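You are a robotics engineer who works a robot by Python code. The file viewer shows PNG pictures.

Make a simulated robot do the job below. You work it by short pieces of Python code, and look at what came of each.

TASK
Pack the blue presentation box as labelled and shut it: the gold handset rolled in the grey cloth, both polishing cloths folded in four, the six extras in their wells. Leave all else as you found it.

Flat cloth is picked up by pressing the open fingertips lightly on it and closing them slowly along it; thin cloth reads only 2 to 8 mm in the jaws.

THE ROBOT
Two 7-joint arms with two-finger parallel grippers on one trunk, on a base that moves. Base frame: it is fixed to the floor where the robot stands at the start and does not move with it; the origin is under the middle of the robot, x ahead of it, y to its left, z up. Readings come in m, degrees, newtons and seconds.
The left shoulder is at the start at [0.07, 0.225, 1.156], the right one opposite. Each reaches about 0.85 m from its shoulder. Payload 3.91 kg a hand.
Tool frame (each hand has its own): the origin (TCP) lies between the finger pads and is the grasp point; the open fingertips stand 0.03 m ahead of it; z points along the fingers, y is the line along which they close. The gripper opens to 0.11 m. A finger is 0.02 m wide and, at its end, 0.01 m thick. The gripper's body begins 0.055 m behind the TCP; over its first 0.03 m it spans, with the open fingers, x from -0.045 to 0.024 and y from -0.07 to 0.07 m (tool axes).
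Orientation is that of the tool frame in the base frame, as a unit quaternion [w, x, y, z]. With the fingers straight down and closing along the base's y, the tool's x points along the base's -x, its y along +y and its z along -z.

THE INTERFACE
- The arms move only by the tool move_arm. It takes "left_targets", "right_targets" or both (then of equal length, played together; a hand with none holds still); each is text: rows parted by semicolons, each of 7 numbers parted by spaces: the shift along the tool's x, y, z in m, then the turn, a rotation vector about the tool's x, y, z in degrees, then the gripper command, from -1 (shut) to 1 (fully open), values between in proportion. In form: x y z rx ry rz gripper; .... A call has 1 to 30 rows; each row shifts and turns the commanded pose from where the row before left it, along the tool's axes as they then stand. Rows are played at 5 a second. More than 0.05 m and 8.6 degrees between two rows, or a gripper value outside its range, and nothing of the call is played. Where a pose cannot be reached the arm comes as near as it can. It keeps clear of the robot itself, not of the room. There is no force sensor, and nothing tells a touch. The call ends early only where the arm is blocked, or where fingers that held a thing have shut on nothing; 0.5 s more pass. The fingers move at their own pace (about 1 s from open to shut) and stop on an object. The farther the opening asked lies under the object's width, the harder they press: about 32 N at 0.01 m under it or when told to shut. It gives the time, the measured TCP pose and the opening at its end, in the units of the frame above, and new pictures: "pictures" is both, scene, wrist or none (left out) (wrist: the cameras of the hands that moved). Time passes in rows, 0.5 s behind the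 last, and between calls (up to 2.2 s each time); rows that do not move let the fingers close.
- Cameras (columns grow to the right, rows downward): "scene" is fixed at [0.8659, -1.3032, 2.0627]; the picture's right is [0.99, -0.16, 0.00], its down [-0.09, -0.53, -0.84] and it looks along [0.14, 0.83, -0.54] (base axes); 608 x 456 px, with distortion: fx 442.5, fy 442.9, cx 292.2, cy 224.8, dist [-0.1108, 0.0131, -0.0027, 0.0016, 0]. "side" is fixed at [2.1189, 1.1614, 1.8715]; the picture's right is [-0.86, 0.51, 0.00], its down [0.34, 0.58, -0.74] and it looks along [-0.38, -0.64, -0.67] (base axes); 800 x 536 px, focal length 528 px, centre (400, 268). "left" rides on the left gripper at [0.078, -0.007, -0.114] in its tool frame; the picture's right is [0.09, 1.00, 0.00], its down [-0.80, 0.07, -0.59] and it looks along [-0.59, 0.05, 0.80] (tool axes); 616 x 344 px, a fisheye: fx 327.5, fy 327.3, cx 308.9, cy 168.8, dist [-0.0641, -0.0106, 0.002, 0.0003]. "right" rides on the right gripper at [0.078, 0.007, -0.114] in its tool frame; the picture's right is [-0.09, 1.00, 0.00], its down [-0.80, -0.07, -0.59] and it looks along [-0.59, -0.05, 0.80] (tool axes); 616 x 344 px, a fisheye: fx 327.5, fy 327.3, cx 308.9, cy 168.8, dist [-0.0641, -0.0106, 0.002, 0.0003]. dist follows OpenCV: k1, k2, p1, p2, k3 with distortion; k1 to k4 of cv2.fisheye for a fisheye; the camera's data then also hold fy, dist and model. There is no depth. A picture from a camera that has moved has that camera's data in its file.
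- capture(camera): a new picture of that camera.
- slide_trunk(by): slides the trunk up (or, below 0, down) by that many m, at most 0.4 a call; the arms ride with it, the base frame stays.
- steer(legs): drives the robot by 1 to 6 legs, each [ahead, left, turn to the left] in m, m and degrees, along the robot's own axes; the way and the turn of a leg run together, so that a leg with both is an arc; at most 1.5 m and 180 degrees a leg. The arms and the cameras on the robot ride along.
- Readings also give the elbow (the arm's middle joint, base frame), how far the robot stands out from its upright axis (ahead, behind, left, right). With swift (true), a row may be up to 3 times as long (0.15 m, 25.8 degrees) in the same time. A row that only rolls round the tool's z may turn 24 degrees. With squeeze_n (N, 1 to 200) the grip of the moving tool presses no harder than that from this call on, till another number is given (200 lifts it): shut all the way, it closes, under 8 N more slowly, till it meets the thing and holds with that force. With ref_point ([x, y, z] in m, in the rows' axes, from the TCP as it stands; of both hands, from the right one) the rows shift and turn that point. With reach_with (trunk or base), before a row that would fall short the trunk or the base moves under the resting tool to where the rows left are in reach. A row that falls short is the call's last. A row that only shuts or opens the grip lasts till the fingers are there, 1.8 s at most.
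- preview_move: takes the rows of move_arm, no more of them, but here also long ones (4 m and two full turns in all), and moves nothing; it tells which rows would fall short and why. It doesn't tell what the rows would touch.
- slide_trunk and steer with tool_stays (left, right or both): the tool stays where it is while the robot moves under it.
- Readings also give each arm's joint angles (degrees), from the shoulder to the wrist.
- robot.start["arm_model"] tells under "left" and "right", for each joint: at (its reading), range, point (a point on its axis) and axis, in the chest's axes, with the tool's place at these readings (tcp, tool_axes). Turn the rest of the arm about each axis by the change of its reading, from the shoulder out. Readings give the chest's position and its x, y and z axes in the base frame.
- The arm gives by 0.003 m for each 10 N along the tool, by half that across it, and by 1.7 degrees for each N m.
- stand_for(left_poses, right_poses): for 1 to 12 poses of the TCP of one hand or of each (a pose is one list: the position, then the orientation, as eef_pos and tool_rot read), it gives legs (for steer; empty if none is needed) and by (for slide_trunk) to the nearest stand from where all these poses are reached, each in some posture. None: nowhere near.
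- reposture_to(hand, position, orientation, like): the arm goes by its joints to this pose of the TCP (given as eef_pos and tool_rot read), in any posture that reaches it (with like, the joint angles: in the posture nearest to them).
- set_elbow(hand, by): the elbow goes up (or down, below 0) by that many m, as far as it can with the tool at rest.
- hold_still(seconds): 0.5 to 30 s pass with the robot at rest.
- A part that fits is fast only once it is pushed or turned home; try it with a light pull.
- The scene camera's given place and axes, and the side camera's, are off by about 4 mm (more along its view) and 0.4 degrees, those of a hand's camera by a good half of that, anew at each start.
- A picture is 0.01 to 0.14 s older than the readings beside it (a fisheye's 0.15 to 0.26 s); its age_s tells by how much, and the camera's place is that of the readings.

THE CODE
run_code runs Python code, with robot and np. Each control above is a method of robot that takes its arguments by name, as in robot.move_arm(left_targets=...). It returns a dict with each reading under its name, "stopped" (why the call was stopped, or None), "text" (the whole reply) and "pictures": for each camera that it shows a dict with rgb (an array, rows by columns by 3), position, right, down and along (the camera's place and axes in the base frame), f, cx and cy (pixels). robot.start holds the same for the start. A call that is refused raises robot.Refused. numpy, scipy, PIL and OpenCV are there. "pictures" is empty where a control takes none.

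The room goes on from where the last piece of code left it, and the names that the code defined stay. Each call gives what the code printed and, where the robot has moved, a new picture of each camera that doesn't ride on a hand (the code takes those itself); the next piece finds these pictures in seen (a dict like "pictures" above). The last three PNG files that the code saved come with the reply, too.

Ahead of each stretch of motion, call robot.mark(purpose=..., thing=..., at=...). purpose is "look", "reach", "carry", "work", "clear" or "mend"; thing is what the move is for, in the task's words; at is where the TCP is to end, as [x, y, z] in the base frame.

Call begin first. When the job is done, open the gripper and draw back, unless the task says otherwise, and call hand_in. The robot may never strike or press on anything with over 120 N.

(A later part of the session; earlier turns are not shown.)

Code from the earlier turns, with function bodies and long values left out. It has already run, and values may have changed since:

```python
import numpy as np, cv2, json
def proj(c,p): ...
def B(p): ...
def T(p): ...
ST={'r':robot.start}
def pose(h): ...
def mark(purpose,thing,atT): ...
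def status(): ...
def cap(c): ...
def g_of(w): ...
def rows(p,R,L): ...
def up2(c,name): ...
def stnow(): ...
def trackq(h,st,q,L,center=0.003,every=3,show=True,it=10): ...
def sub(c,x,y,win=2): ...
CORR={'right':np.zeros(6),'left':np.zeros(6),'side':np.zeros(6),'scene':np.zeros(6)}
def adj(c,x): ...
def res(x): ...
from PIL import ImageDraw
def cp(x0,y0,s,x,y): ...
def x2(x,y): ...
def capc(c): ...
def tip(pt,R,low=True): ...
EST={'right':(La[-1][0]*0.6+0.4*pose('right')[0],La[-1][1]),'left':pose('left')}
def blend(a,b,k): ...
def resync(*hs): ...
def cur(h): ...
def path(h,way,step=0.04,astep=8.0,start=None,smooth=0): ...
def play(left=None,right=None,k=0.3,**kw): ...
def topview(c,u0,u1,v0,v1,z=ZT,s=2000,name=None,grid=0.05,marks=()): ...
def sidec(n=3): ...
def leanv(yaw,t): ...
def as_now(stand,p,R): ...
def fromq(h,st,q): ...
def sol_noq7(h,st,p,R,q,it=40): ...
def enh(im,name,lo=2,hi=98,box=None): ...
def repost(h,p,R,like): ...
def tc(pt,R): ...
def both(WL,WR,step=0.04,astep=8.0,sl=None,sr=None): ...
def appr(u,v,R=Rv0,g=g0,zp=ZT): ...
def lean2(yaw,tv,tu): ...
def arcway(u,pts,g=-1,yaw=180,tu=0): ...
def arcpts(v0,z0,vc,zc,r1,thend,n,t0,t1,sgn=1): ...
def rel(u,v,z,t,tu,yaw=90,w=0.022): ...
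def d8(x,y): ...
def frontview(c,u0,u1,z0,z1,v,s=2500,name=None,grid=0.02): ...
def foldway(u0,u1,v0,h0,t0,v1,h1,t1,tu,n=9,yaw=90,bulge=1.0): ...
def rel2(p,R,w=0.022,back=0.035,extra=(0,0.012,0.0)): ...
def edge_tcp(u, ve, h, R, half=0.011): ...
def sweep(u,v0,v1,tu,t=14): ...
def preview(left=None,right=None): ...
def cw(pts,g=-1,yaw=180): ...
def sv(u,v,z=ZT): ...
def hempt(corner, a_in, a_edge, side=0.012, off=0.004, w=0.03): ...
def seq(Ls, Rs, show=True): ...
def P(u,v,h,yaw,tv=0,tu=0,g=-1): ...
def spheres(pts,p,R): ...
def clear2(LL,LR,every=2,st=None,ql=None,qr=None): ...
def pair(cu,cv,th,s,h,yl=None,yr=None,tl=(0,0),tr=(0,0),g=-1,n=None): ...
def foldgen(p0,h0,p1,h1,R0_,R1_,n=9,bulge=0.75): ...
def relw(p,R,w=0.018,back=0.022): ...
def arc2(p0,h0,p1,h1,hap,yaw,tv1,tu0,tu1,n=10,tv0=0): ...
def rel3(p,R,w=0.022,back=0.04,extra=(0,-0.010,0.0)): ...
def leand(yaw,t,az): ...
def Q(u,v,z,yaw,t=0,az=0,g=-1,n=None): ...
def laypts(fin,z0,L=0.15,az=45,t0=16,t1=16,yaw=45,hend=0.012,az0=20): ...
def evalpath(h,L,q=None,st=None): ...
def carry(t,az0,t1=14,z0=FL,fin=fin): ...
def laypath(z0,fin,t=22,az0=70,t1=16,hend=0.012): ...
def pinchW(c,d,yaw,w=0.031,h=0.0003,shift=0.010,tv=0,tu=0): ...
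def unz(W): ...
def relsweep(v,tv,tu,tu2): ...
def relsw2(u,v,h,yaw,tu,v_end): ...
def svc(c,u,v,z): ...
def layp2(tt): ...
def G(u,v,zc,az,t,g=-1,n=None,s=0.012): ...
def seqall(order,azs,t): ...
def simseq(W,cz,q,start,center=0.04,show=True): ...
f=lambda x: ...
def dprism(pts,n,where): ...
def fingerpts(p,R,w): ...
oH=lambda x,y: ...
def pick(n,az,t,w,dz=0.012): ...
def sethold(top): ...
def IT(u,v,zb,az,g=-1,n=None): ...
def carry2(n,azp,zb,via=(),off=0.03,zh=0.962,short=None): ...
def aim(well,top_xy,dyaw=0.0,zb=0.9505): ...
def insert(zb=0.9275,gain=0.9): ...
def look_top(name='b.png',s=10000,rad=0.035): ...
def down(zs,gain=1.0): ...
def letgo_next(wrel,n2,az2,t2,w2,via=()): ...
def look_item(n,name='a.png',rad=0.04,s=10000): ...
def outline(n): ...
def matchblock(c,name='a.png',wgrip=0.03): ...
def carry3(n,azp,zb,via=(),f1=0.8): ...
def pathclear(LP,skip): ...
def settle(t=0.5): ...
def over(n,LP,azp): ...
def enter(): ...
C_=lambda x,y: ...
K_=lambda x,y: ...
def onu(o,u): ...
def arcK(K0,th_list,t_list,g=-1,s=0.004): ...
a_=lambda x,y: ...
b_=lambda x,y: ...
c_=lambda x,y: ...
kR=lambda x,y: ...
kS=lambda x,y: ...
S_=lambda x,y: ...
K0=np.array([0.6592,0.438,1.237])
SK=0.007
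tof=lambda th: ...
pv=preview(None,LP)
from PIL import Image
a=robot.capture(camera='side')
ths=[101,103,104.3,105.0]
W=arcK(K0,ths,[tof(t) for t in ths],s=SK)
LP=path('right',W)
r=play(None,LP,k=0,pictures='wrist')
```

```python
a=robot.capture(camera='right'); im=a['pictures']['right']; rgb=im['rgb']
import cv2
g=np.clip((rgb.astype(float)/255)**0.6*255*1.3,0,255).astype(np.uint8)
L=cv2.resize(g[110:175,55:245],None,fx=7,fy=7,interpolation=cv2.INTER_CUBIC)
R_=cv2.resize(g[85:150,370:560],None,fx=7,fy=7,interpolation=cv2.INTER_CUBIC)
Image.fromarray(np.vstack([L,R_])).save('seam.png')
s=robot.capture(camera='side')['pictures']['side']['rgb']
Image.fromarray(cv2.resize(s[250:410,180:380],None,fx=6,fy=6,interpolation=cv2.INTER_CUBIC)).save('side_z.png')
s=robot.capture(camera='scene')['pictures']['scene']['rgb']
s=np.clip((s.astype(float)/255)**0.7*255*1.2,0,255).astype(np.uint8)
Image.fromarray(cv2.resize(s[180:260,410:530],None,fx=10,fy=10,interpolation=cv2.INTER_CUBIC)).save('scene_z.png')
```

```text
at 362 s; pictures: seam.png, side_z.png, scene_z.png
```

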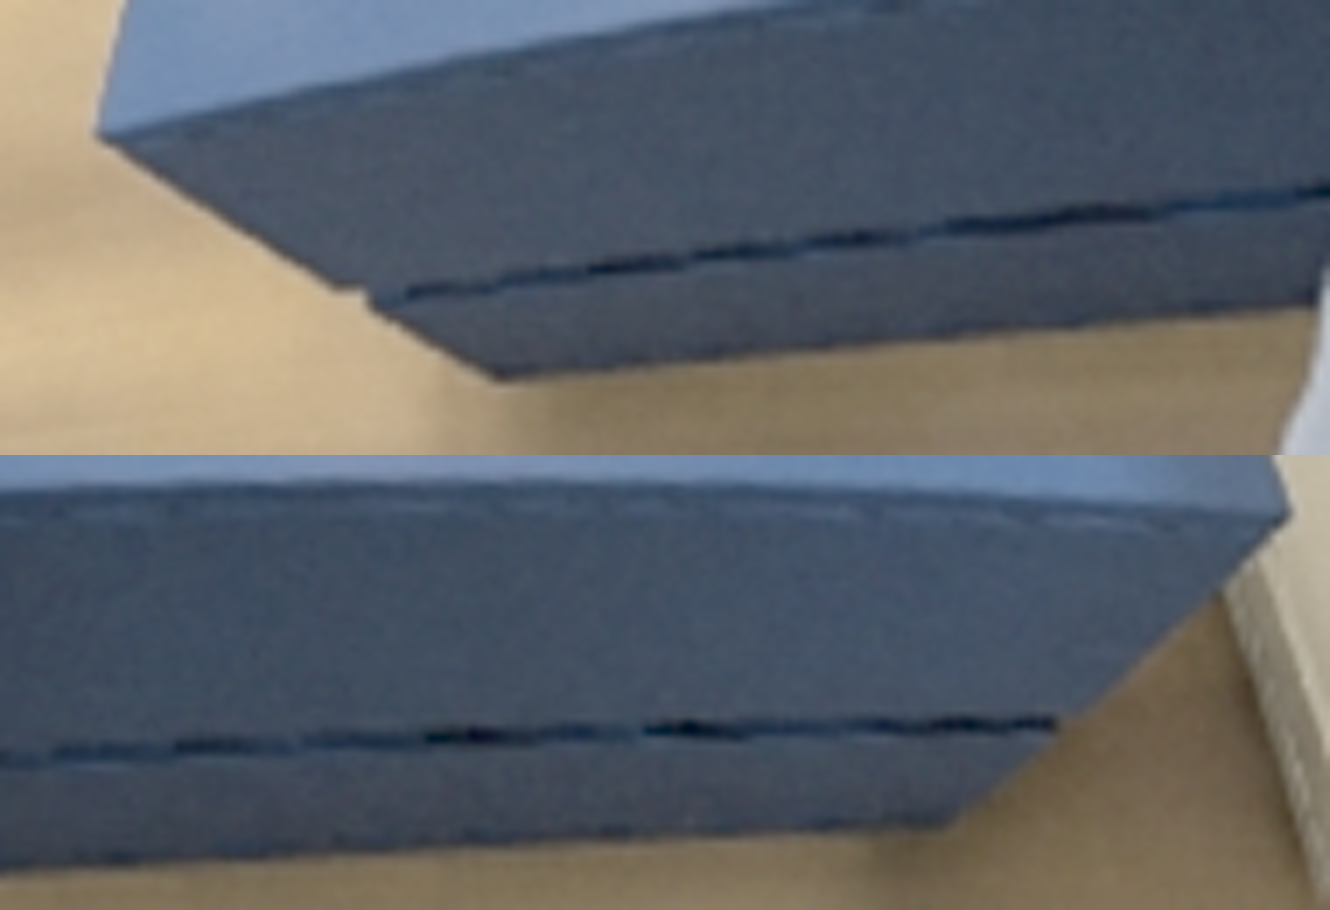

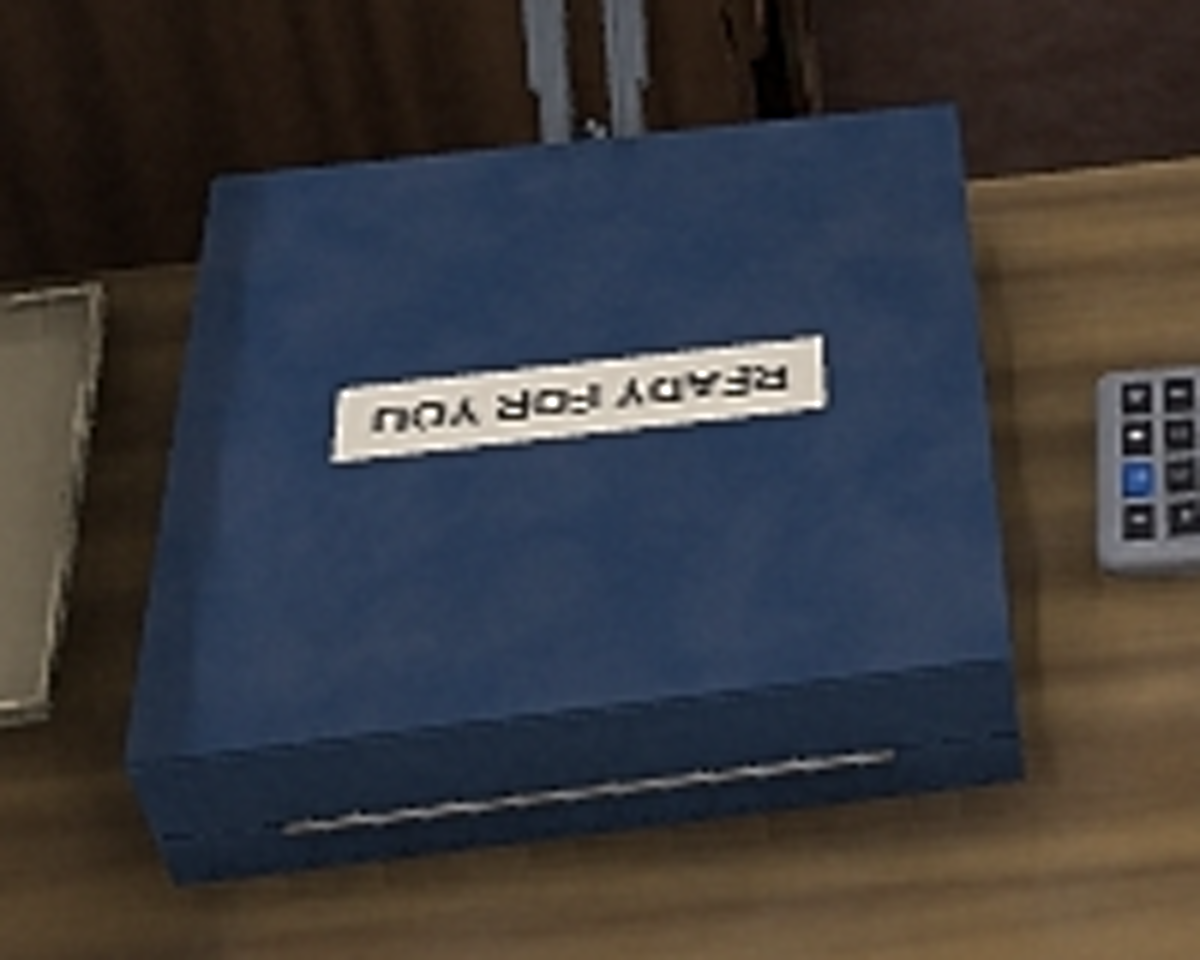

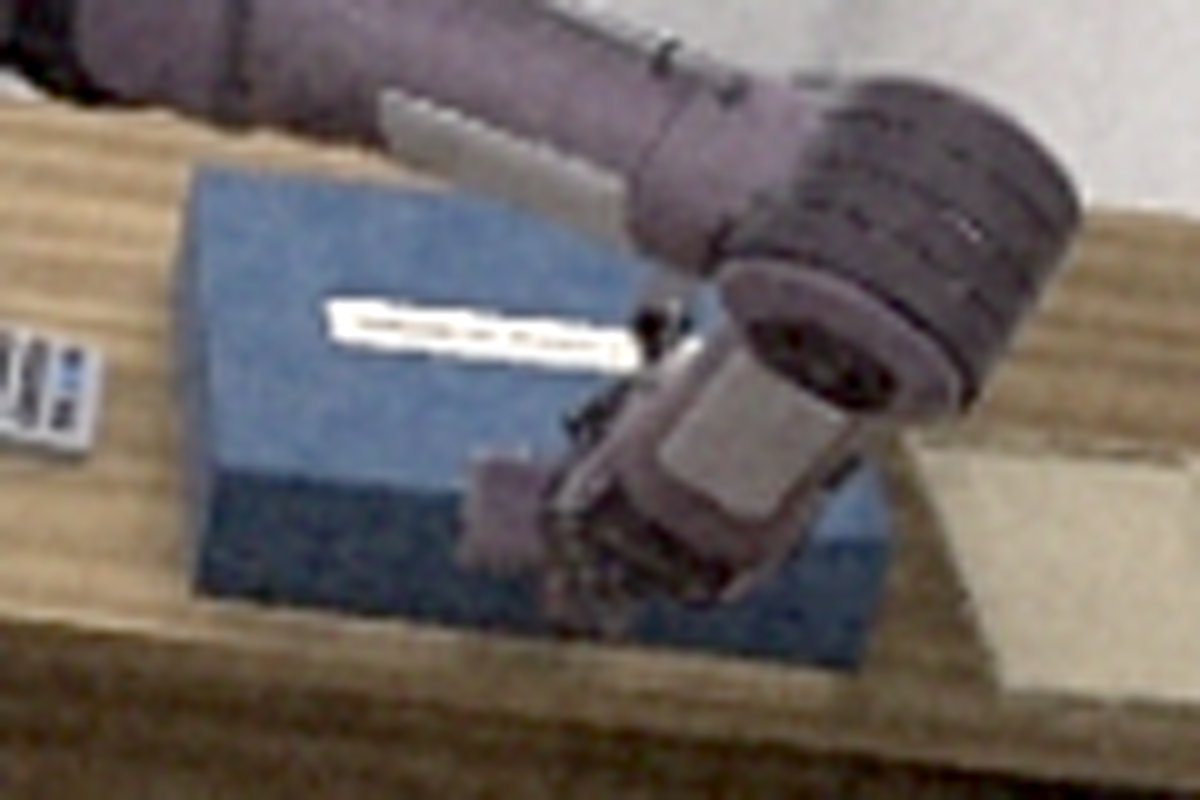

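```python
cs=[cap('right') for _ in range(6)]
c=adj(cs[0],CORR['right']); c['rgb']=np.mean([x['rgb'] for x in cs],0).round().astype(np.uint8)
cR=c
def faceview(c,u0,u1,z0,z1,vf,s=4000,name=None):
    W,H=int((u1-u0)*s),int((z1-z0)*s); uu,zz=np.meshgrid(u0+(np.arange(W)+.5)/s,z1-(np.arange(H)+.5)/s)
    vv=vf(uu)
    px=proj(c,B(np.c_[uu.ravel(),vv.ravel(),zz.ravel()])).reshape(H,W,2).astype(np.float32)
    im=cv2.remap(c['rgb'],px[...,0],px[...,1],cv2.INTER_CUBIC)
    im=np.clip((im.astype(float)/255)**0.6*255*1.3,0,255).astype(np.uint8)
    I=Image.fromarray(im); d=ImageDraw.Draw(I,'RGBA')
    for z in np.arange(np.ceil(z0/0.01)*0.01,z1,0.01): d.line([(0,(z1-z)*s),(30,(z1-z)*s)],fill=(255,255,0,255)); d.text((32,(z1-z)*s-5),'%.2f'%z,fill='yellow')
    for u in np.arange(np.ceil(u0/0.02)*0.02,u1,0.02): d.line([((u-u0)*s,0),((u-u0)*s,10)],fill=(255,255,0,255)); d.text(((u-u0)*s+2,10),'%.2f'%u,fill='yellow')
    if name: I.save(name)
    return im
fv=faceview(c,0.48,0.84,0.905,1.01,lambda u:0.036+0.009*(u-0.661),name='face.png')
g=np.clip((c['rgb'].astype(float)/255)**0.6*255*1.3,0,255).astype(np.uint8)
L=cv2.resize(g[135:170,90:150],None,fx=16,fy=16,interpolation=cv2.INTER_CUBIC)
R_=cv2.resize(g[108:143,480:540],None,fx=16,fy=16,interpolation=cv2.INTER_CUBIC)
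Image.fromarray(np.vstack([L,R_])).save('seam.png')
print(T(c['position']))
```

```text
[ 0.6699 -0.0385  1.1256]
at 362 s; pictures: face.png, seam.png
```

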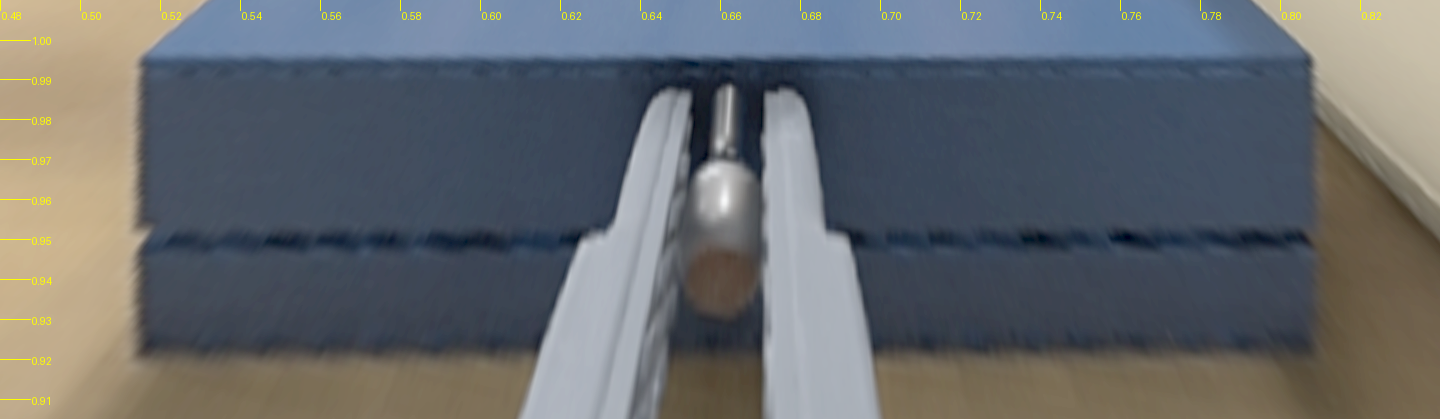

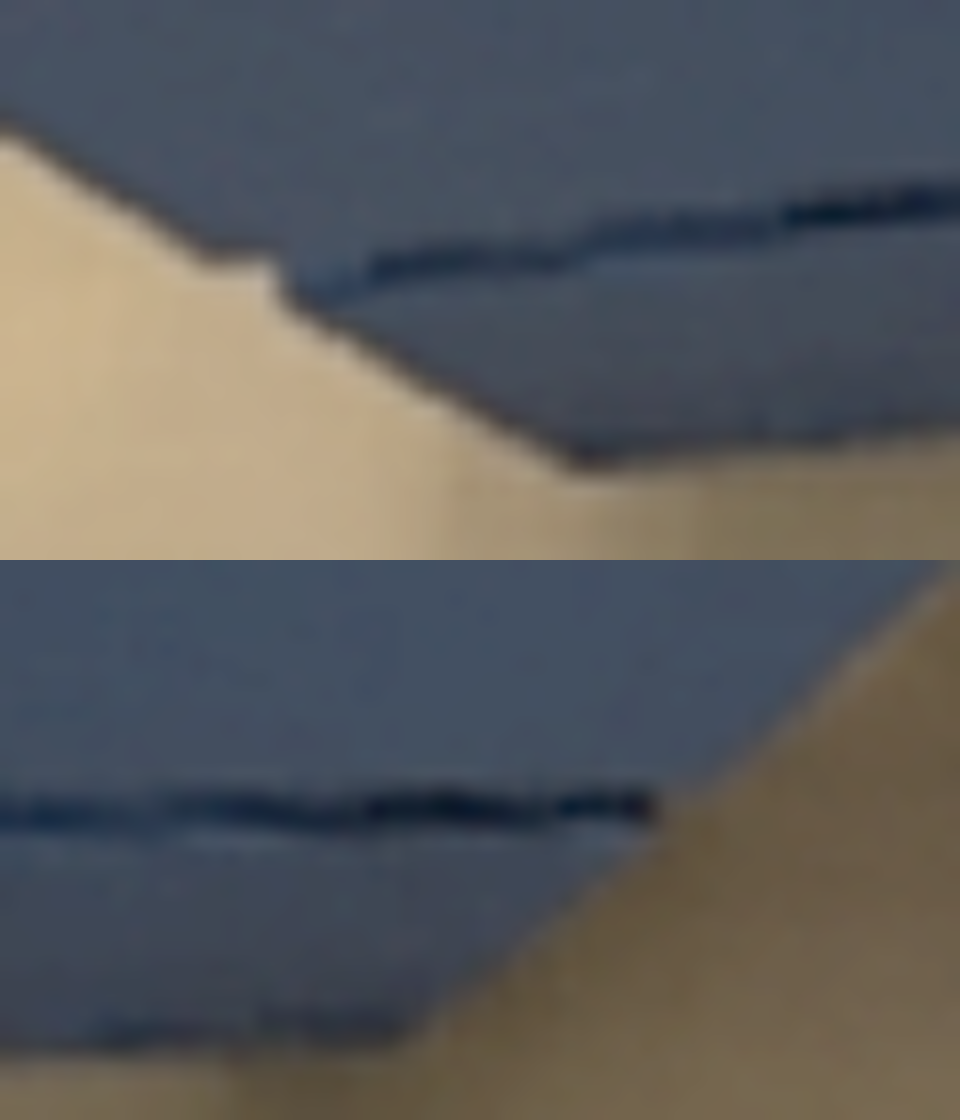

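```python
p0,R0,_=LP[-1]
print(p0)
LP2=[(np.array([0.6627,0.0074,0.9915]),R0,-1),(np.array([0.6626,0.0090,0.9898]),R0,-1)]
r=play(None,LP2,k=0)
def facenow(name='face.png'):
    cs=[cap('right') for _ in range(5)]
    c=adj(cs[0],CORR['right']); c['rgb']=np.mean([x['rgb'] for x in cs],0).round().astype(np.uint8)
    faceview(c,0.48,0.84,0.905,1.01,lambda u:0.036+0.009*(u-0.661),name=name); return c
c=facenow(); up2(c,'r_lid.png')
```

```text
[0.6631 0.0054 0.9932]
right at [0.6623 0.007  0.9957] err [-0.0003 -0.002   0.0059] 1.0deg w 0.0172 q [  85  127 -138  120    9    1 -117] elb [ 0.66 -0.4   1.37]
at 362 s; pictures: scene, side, face.png, r_lid.png
```

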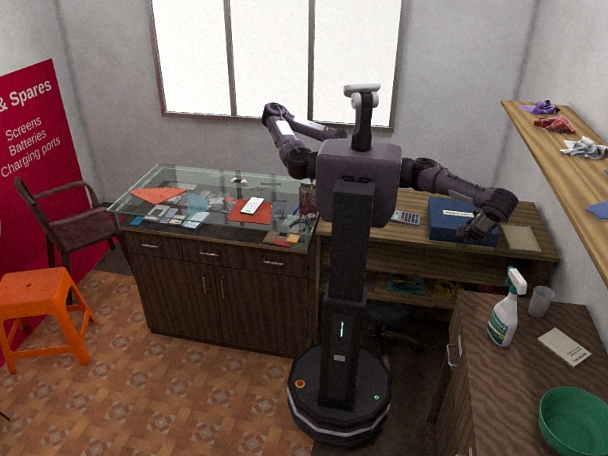

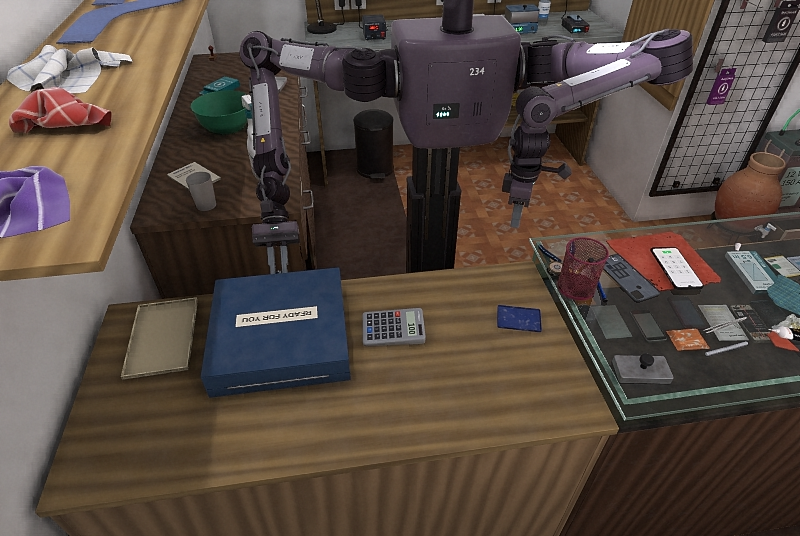

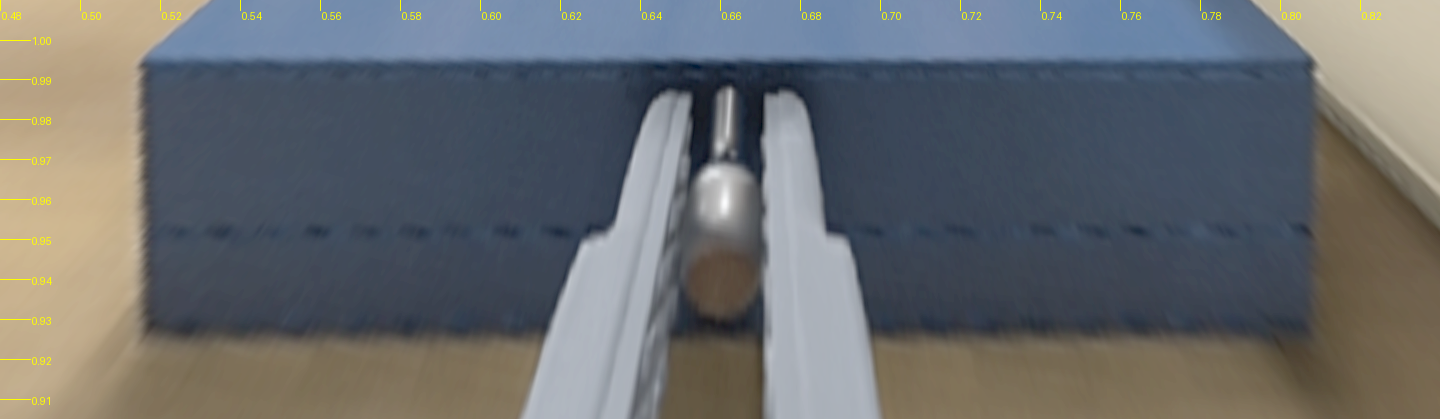

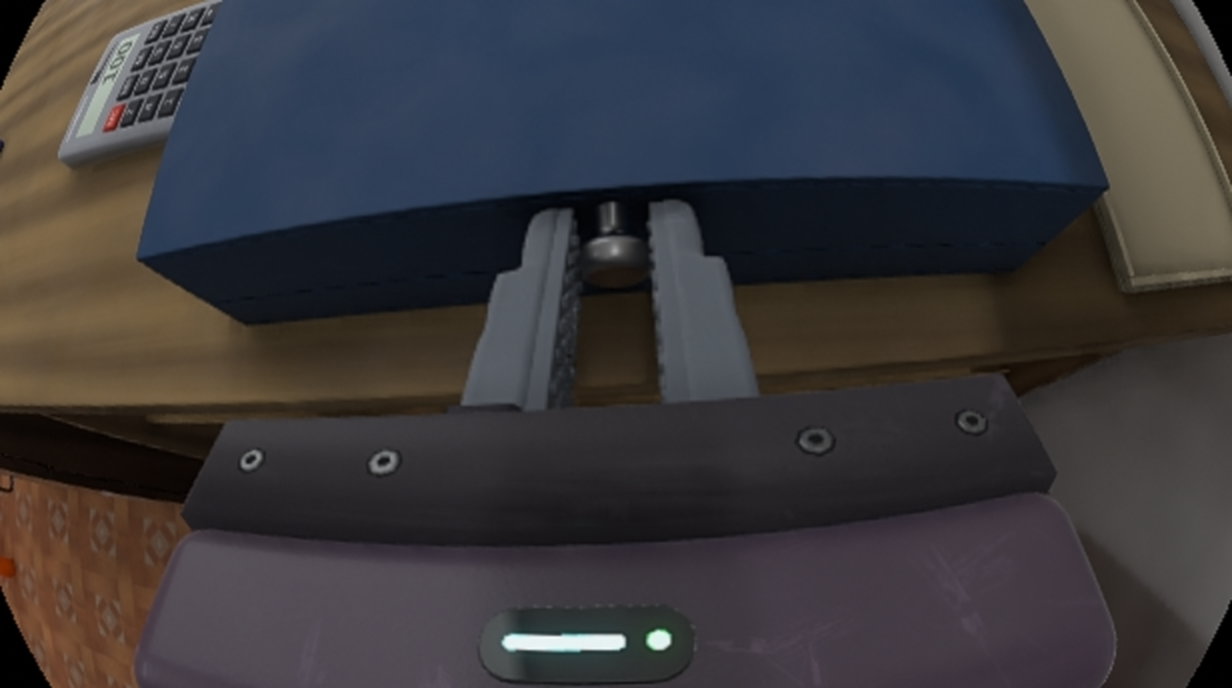

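```python
print(T(cR['position']),T(c['position']))
c2=facenow('face.png'); print(T(c2['position']))
a=robot.capture(camera='right'); print(a['text'][:600])
A=topview(cR,0.42,0.92,-0.03,0.09,s=2600); B_=topview(c,0.42,0.92,-0.03,0.09,s=2600); C_=topview(c2,0.42,0.92,-0.03,0.09,s=2600)
gm=lambda x: np.clip((x.astype(float)/255)**0.6*255*1.3,0,255).astype(np.uint8)
Image.fromarray(gm(np.vstack([A,B_,C_]))).save('cmp.png')
s=sidec(5)['rgb']
Image.fromarray(cv2.resize(s[250:410,180:380],None,fx=6,fy=6,interpolation=cv2.INTER_CUBIC)).save('side_z.png')
```

```text
[ 0.6699 -0.0385  1.1256] [ 0.6694 -0.0385  1.1249]
[ 0.6694 -0.0385  1.1249]
taken
at 362 s; pictures: face.png, cmp.png, side_z.png
```

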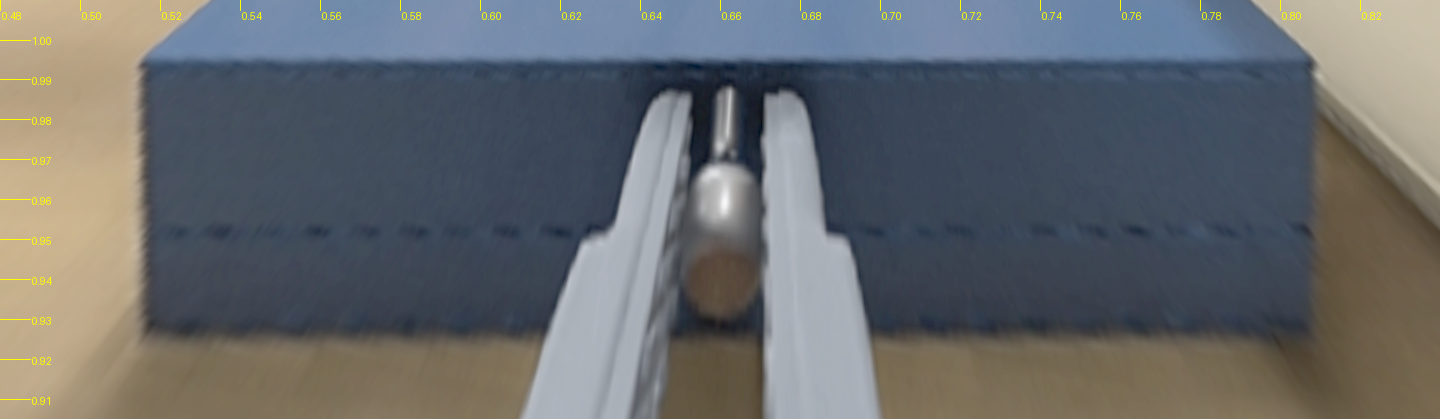

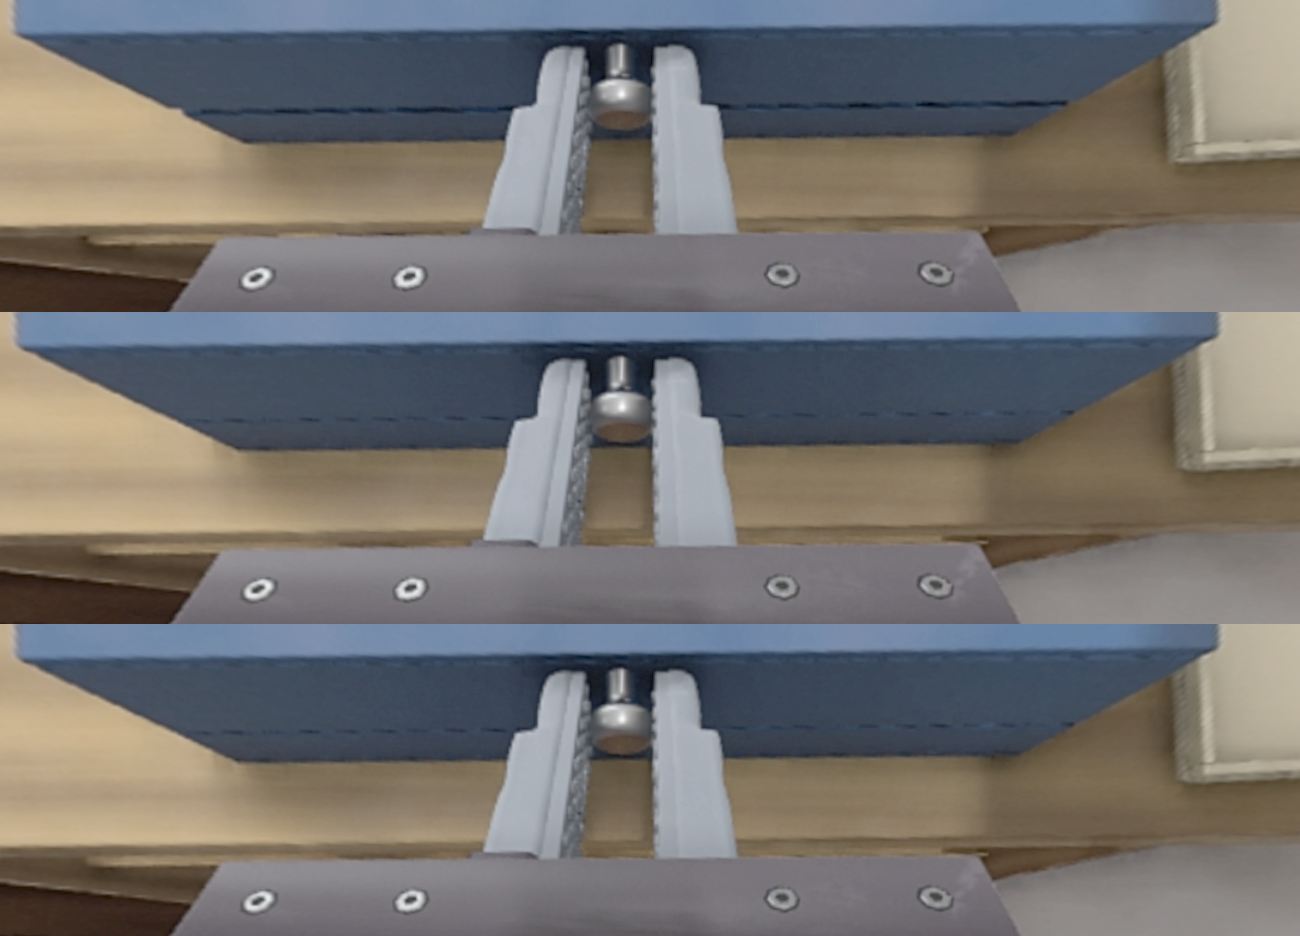

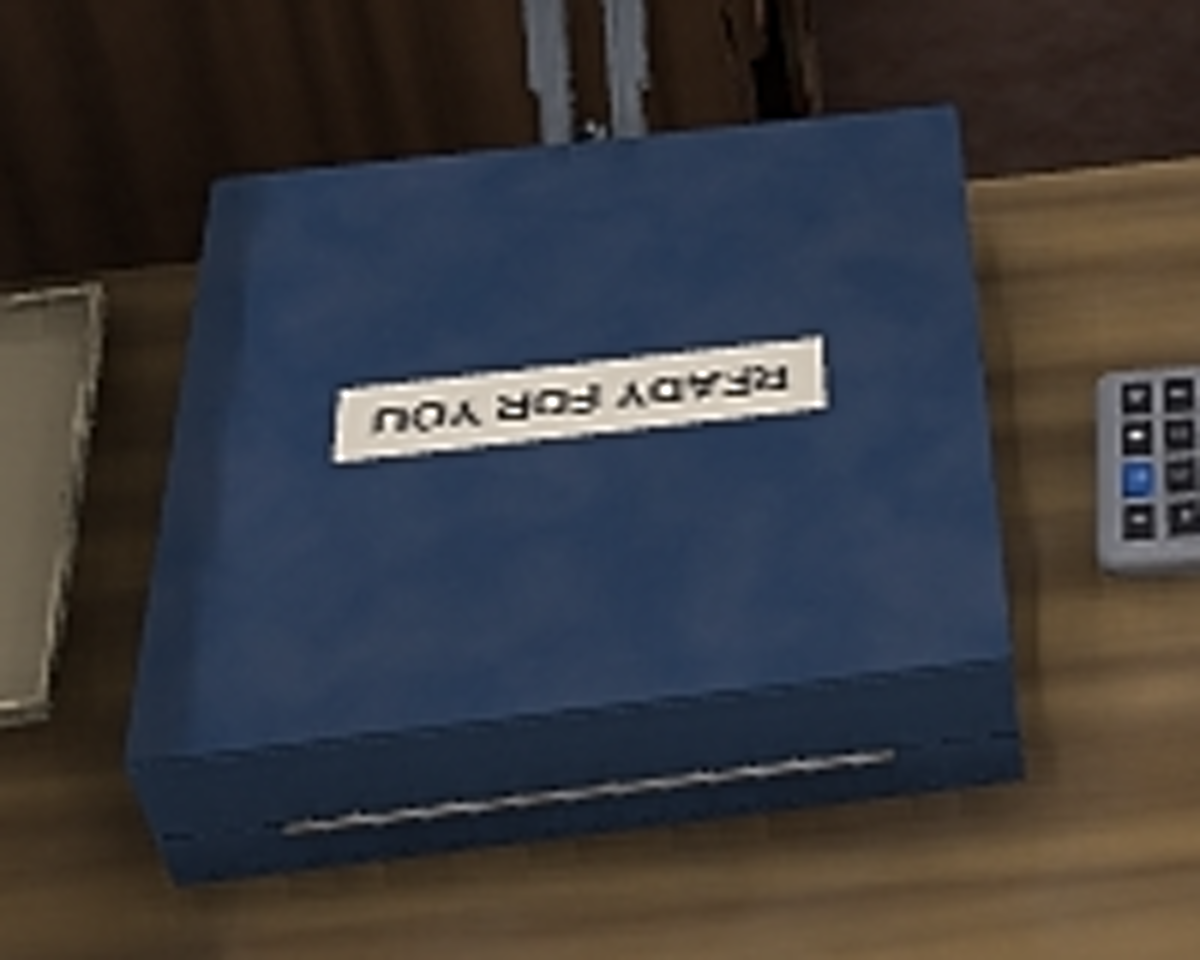

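```python
p,R=pose('right'); print(p, EST['right'][0], cur('right')[0])
go=g_of(0.04)
pr=np.array([0.6624,0.0068,0.9950])
Rend=leand(180.5,50,270.5)
W=[(pr,R0,-1,1),(pr,R0,go,1),(pr+np.array([0,-0.018,0.012]),R0,go,1),(np.array([0.655,-0.045,1.05]),R0,go),(np.array([0.65,-0.06,1.10]),Rend,go)]
LC=path('right',W); 
for w in LC: print(w[0].round(4),round(w[2],2))
pv=preview(None,LC); print(pv['text'][:300])
```

```text
[0.6623 0.007  0.9957] [0.6626 0.009  0.9898] [0.6626 0.009  0.9898]
[0.6624 0.0068 0.995 ] -1.0
[0.6624 0.0068 0.995 ] -0.27
[ 0.6624 -0.0112  1.007 ] -0.27
[ 0.6587 -0.0281  1.0285] -0.27
[ 0.655 -0.045  1.05 ] -0.27
[ 0.6548 -0.0457  1.0522] -0.27
[ 0.6546 -0.0463  1.0543] -0.27
[ 0.6543 -0.047   1.0565] -0.27
[ 0.6541 -0.0476  1.0587] -0.27
[ 0.6539 -0.0483  1.0609] -0.27
[ 0.6537 -0.0489  1.063 ] -0.27
[ 0.6535 -0.0496  1.0652] -0.27
[ 0.6533 -0.0502  1.0674] -0.27
[ 0.653  -0.0509  1.0696] -0.27
[ 0.6528 -0.0515  1.0717] -0.27
[ 0.6526 -0.0522  1.0739] -0.27
[ 0.6524 -0.0528  1.0761] -0.27
[ 0.6522 -0.0535  1.0783] -0.27
[ 0.652  -0.0541  1.0804] -0.27
[ 0.6517 -0.0548  1.0826] -0.27
[ 0.6515 -0.0554  1.0848] -0.27
[ 0.6513 -0.0561  1.087 ] -0.27
[ 0.6511 -0.0567  1.0891] -0.27
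[ 0.6509 -0.0574  1.0913] -0.27
[ 0.6507 -0.058   1.0935] -0.27
[ 0.6504 -0.0587  1.0957] -0.27
[ 0.6502 -0.0593  1.0978] -0.27
[ 0.65 -0.06  1.1 ] -0.27
right hand would fall short: row 15, 16, 17, 18, 19, 20, 21, 22 (row 15: joint 2, 4 at its end (1 is at the shoulder); short by 0.004 m and 8.0 degrees; another posture of the arm reaches the last pose; with reach_with the robot looks for a place from which the rows are in reach)
right hand would fall short: row 15, 16, 17, 18, 19, 20, 21, 22 (row 15: joint 2, 4 at its end (1 is at the shoulder); short by 0.004 m and 8.0 degrees; another posture of the arm reaches the last pose; with reach_with the robot looks for a place from which the rows are in reach)
at 362 s; pictures: scene, side
```

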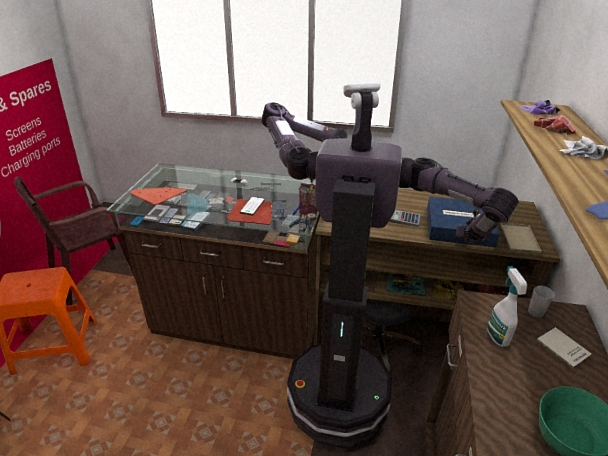

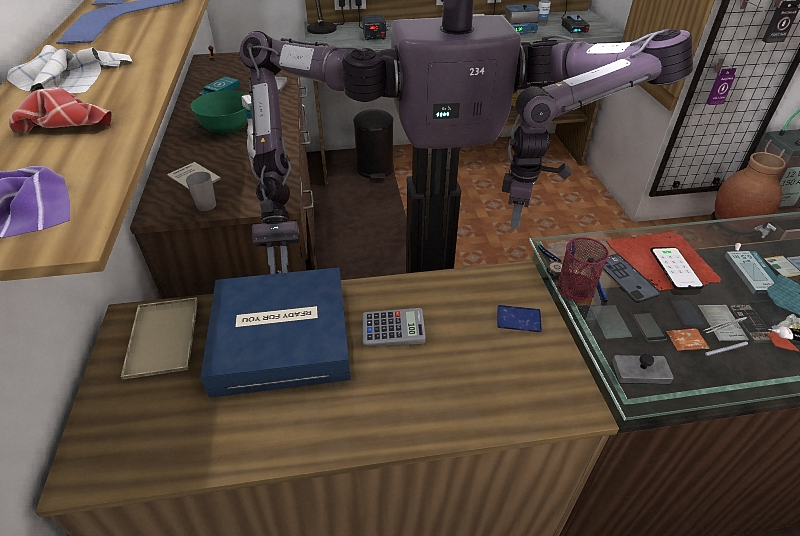

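```python
Rk=LP[-1][1].copy()
W=[(pr,Rk,-1,1),(pr,Rk,go,1),(pr+np.array([0,-0.018,0.013]),Rk,go,1),(np.array([0.663,-0.035,1.04]),Rk,go,1),(np.array([0.665,-0.048,1.08]),Rk,go,1),(np.array([0.666,-0.052,1.11]),Rk,go,1)]
LC=path('right',W)
for w in LC: print(w[0].round(4),round(w[2],2))
print(rows(*EST['right'],LC))
pv=preview(None,LC); print(pv['text'][:300])
try:
    o=trackq('right',stnow(),ST['r']['right_joint angles'],LC,center=0.04,it=14,show=False)
    for x in o: print(np.round(x[0]),round(x[1],4),np.round(x[2][3],2),np.round(x[2][5],2))
except Exception as e: print(e)
```

```text
[0.6624 0.0068 0.995 ] -1.0
[0.6624 0.0068 0.995 ] -0.27
[ 0.6624 -0.0112  1.008 ] -0.27
[ 0.663 -0.035  1.04 ] -0.27
[ 0.665 -0.048  1.08 ] -0.27
[ 0.666 -0.052  1.11 ] -0.27
0.00275 -0.00022 -0.00493 0.000 0.000 0.000 -1.000; 0.00000 0.00000 0.00000 0.000 0.000 0.000 -0.273; -0.00082 -0.00016 -0.02219 0.000 0.000 0.000 -0.273; 0.01059 0.00039 -0.03845 0.000 0.000 0.000 -0.273; 0.02353 0.00189 -0.03487 0.000 0.000 0.000 -0.273; 0.02119 0.00097 -0.02161 0.000 0.000 0.000 -0.273
every row is in reach
every row is in reach
[  82.  126. -137.  120.    9.    1. -116.] 0.0 [ 0.66 -0.39  1.37] [ 0.66 -0.14  1.11]
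[  80.  124. -136.  120.   11.    1. -115.] 0.0 [ 0.67 -0.38  1.38] [ 0.66 -0.14  1.11]
[  75.  127. -133.  122.   12.    3. -115.] 0.0 [ 0.66 -0.39  1.4 ] [ 0.66 -0.16  1.12]
[  67.  134. -126.  127.   12.    6. -114.] 0.0 [ 0.64 -0.41  1.43] [ 0.66 -0.18  1.16]
[  59.  141. -118.  132.   11.   10. -111.] 0.0 [ 0.61 -0.42  1.47] [ 0.67 -0.2   1.2 ]
[  54.  146. -113.  135.   11.   12. -107.] 0.0 [ 0.59 -0.42  1.5 ] [ 0.67 -0.2   1.23]
at 362 s; pictures: scene, side
```

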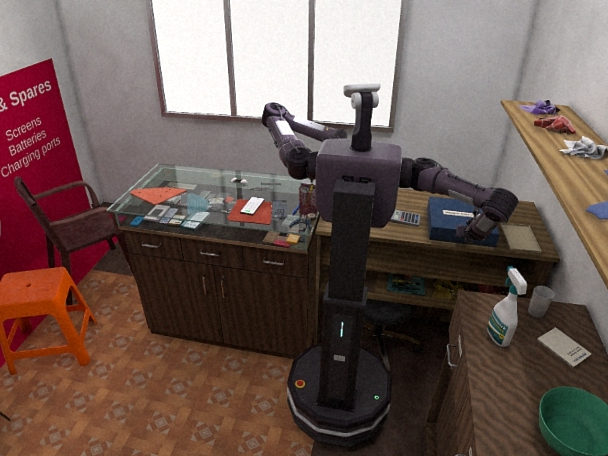

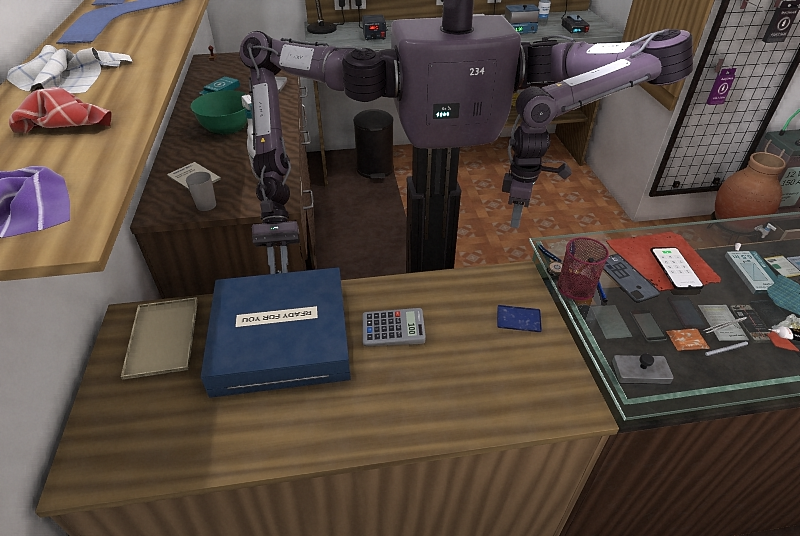

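```python
mark('clear','lid of the blue presentation box',LC[-1][0])
r=play(None,LC,k=0)
settle()
status()
cs=[cap('right') for _ in range(5)]
c=adj(cs[0],CORR['right']); c['rgb']=np.mean([x['rgb'] for x in cs],0).round().astype(np.uint8)
up2(c,'r_end.png')
faceview(c,0.48,0.84,0.905,1.01,lambda u:0.036+0.009*(u-0.661),name='face.png')
s=sidec(5)['rgb']
Image.fromarray(cv2.resize(s[220:430,100:660],None,fx=2.6,fy=2.6,interpolation=cv2.INTER_CUBIC)).save('side_z.png')
```

```text
right at [ 0.6654 -0.0515  1.1092] err [-0.0006  0.0005 -0.0008] 0.2deg w 0.0402 q [  47  144 -112  135   18   12 -105] elb [ 0.6  -0.4   1.52]
t 365.6 base [ 0.185 -0.295 90.2  ] chest z 1.3649
left [0.0711 0.0299 1.1103] z [ 0.002 -0.    -1.   ] x [-0.91  0.42 -0.  ] w 0.0304 q [113.9, 36.5, -111.9, 133.8, -71.5, 8.7, 70.2] elb [-0.2   0.01  1.46]
right [ 0.6658 -0.0516  1.1092] z [-0.009  0.787 -0.617] x [-0.01  0.62  0.79] w 0.0402 q [47.2, 144.4, -112.2, 135.3, 17.7, 12.5, -105.1] elb [ 0.6  -0.4   1.52]
at 366 s; pictures: scene, side, r_end.png, face.png, side_z.png
```

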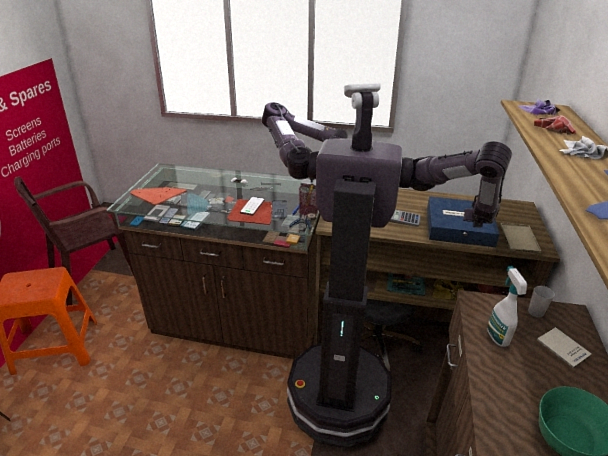

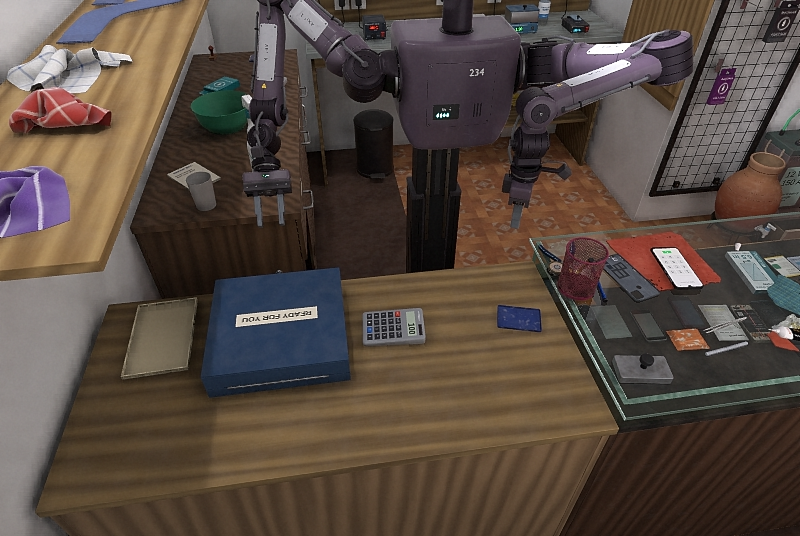

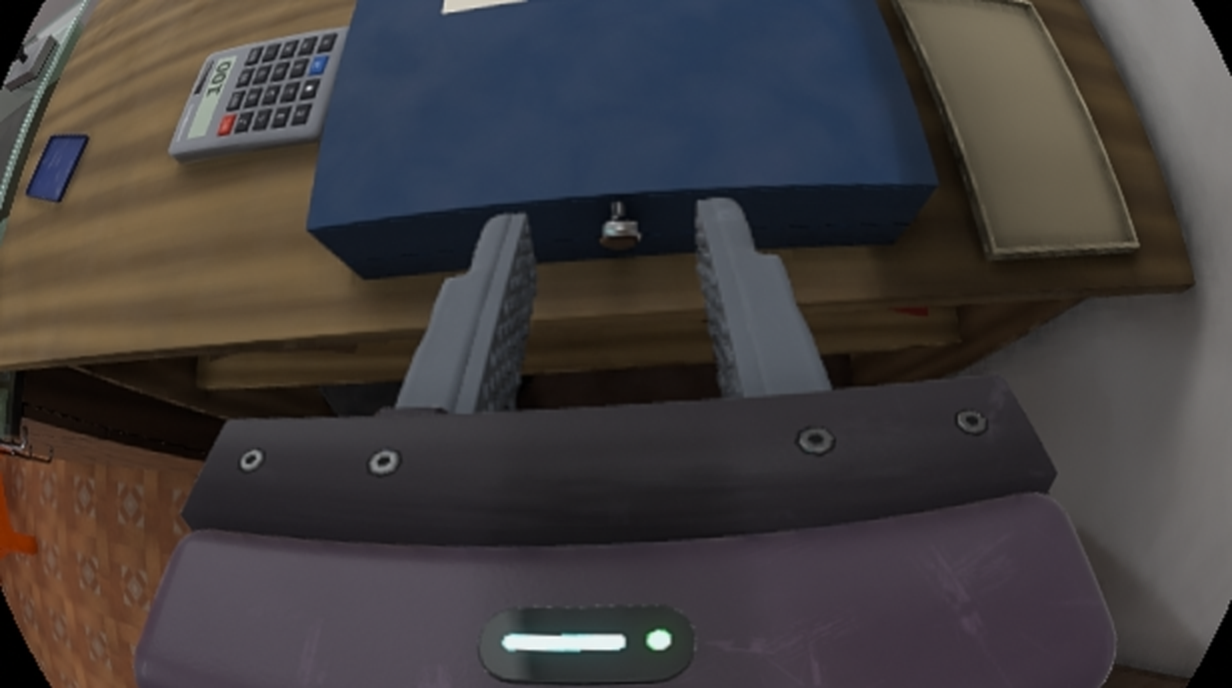

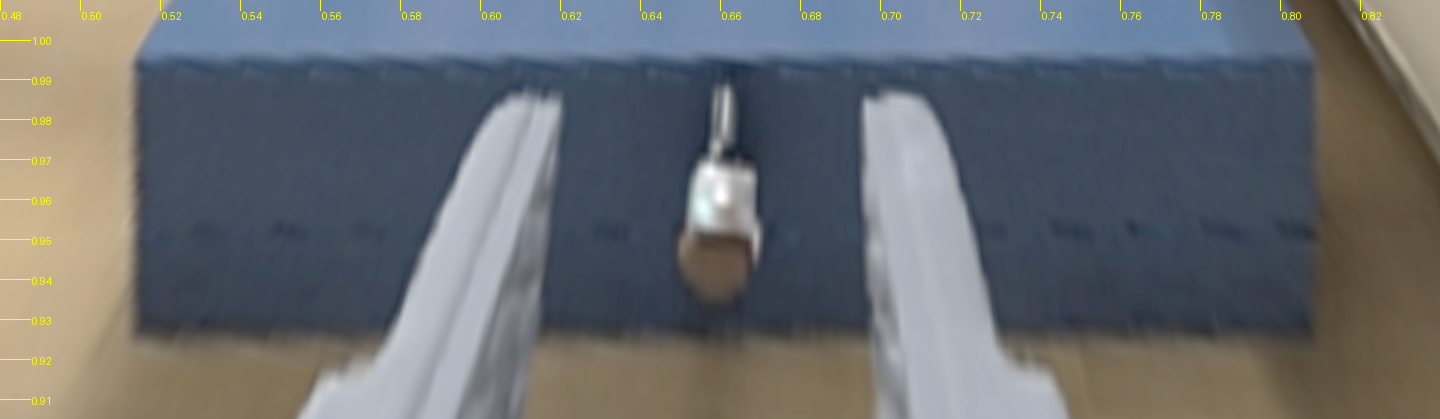

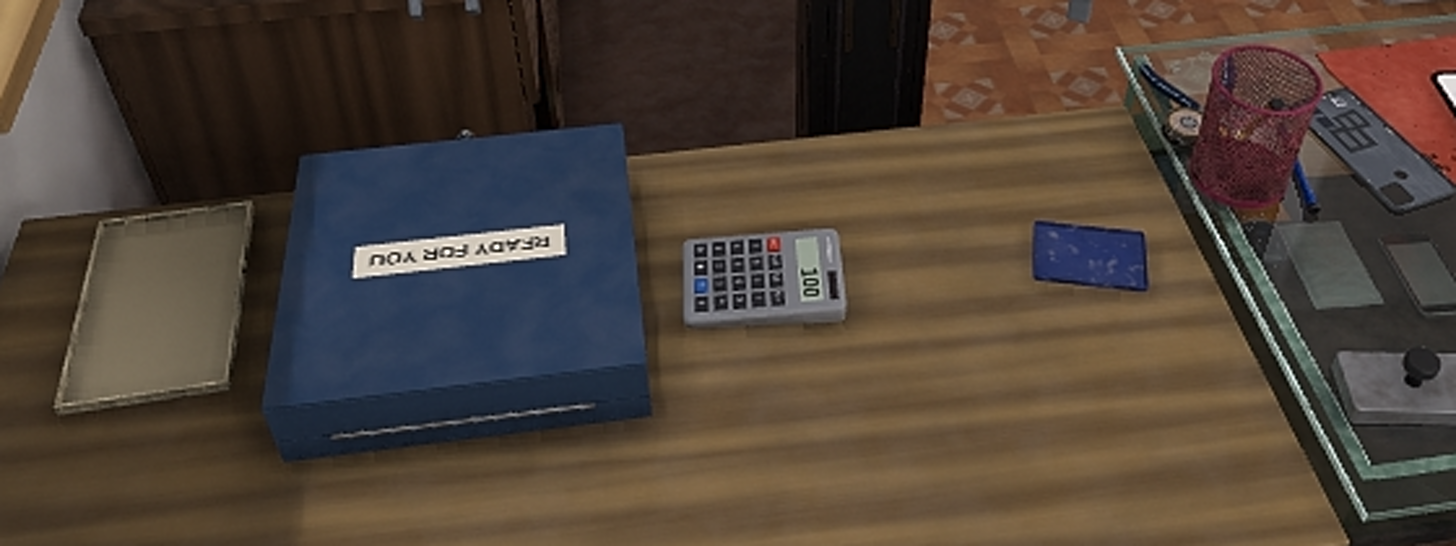

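```python
print(robot.start['pictures'].keys())
outs=[]
for k in ('side','scene'):
    if k in robot.start['pictures']:
        a=robot.start['pictures'][k]['rgb']; b=np.mean([cap(k)['rgb'] for _ in range(3)],0).astype(np.uint8)
        d=np.abs(cv2.GaussianBlur(a,(0,0),1.2).astype(float)-cv2.GaussianBlur(b,(0,0),1.2).astype(float)).max(2)
        d=np.repeat(np.clip(d*5,0,255).astype(np.uint8)[...,None],3,2)
        Image.fromarray(np.vstack([np.hstack([a,b]),np.hstack([d,(a//2+b//2)])])).save('cmp_%s.png'%k)
```

```text
dict_keys(['scene', 'right', 'left', 'side'])
at 366 s; pictures: cmp_side.png, cmp_scene.png
```

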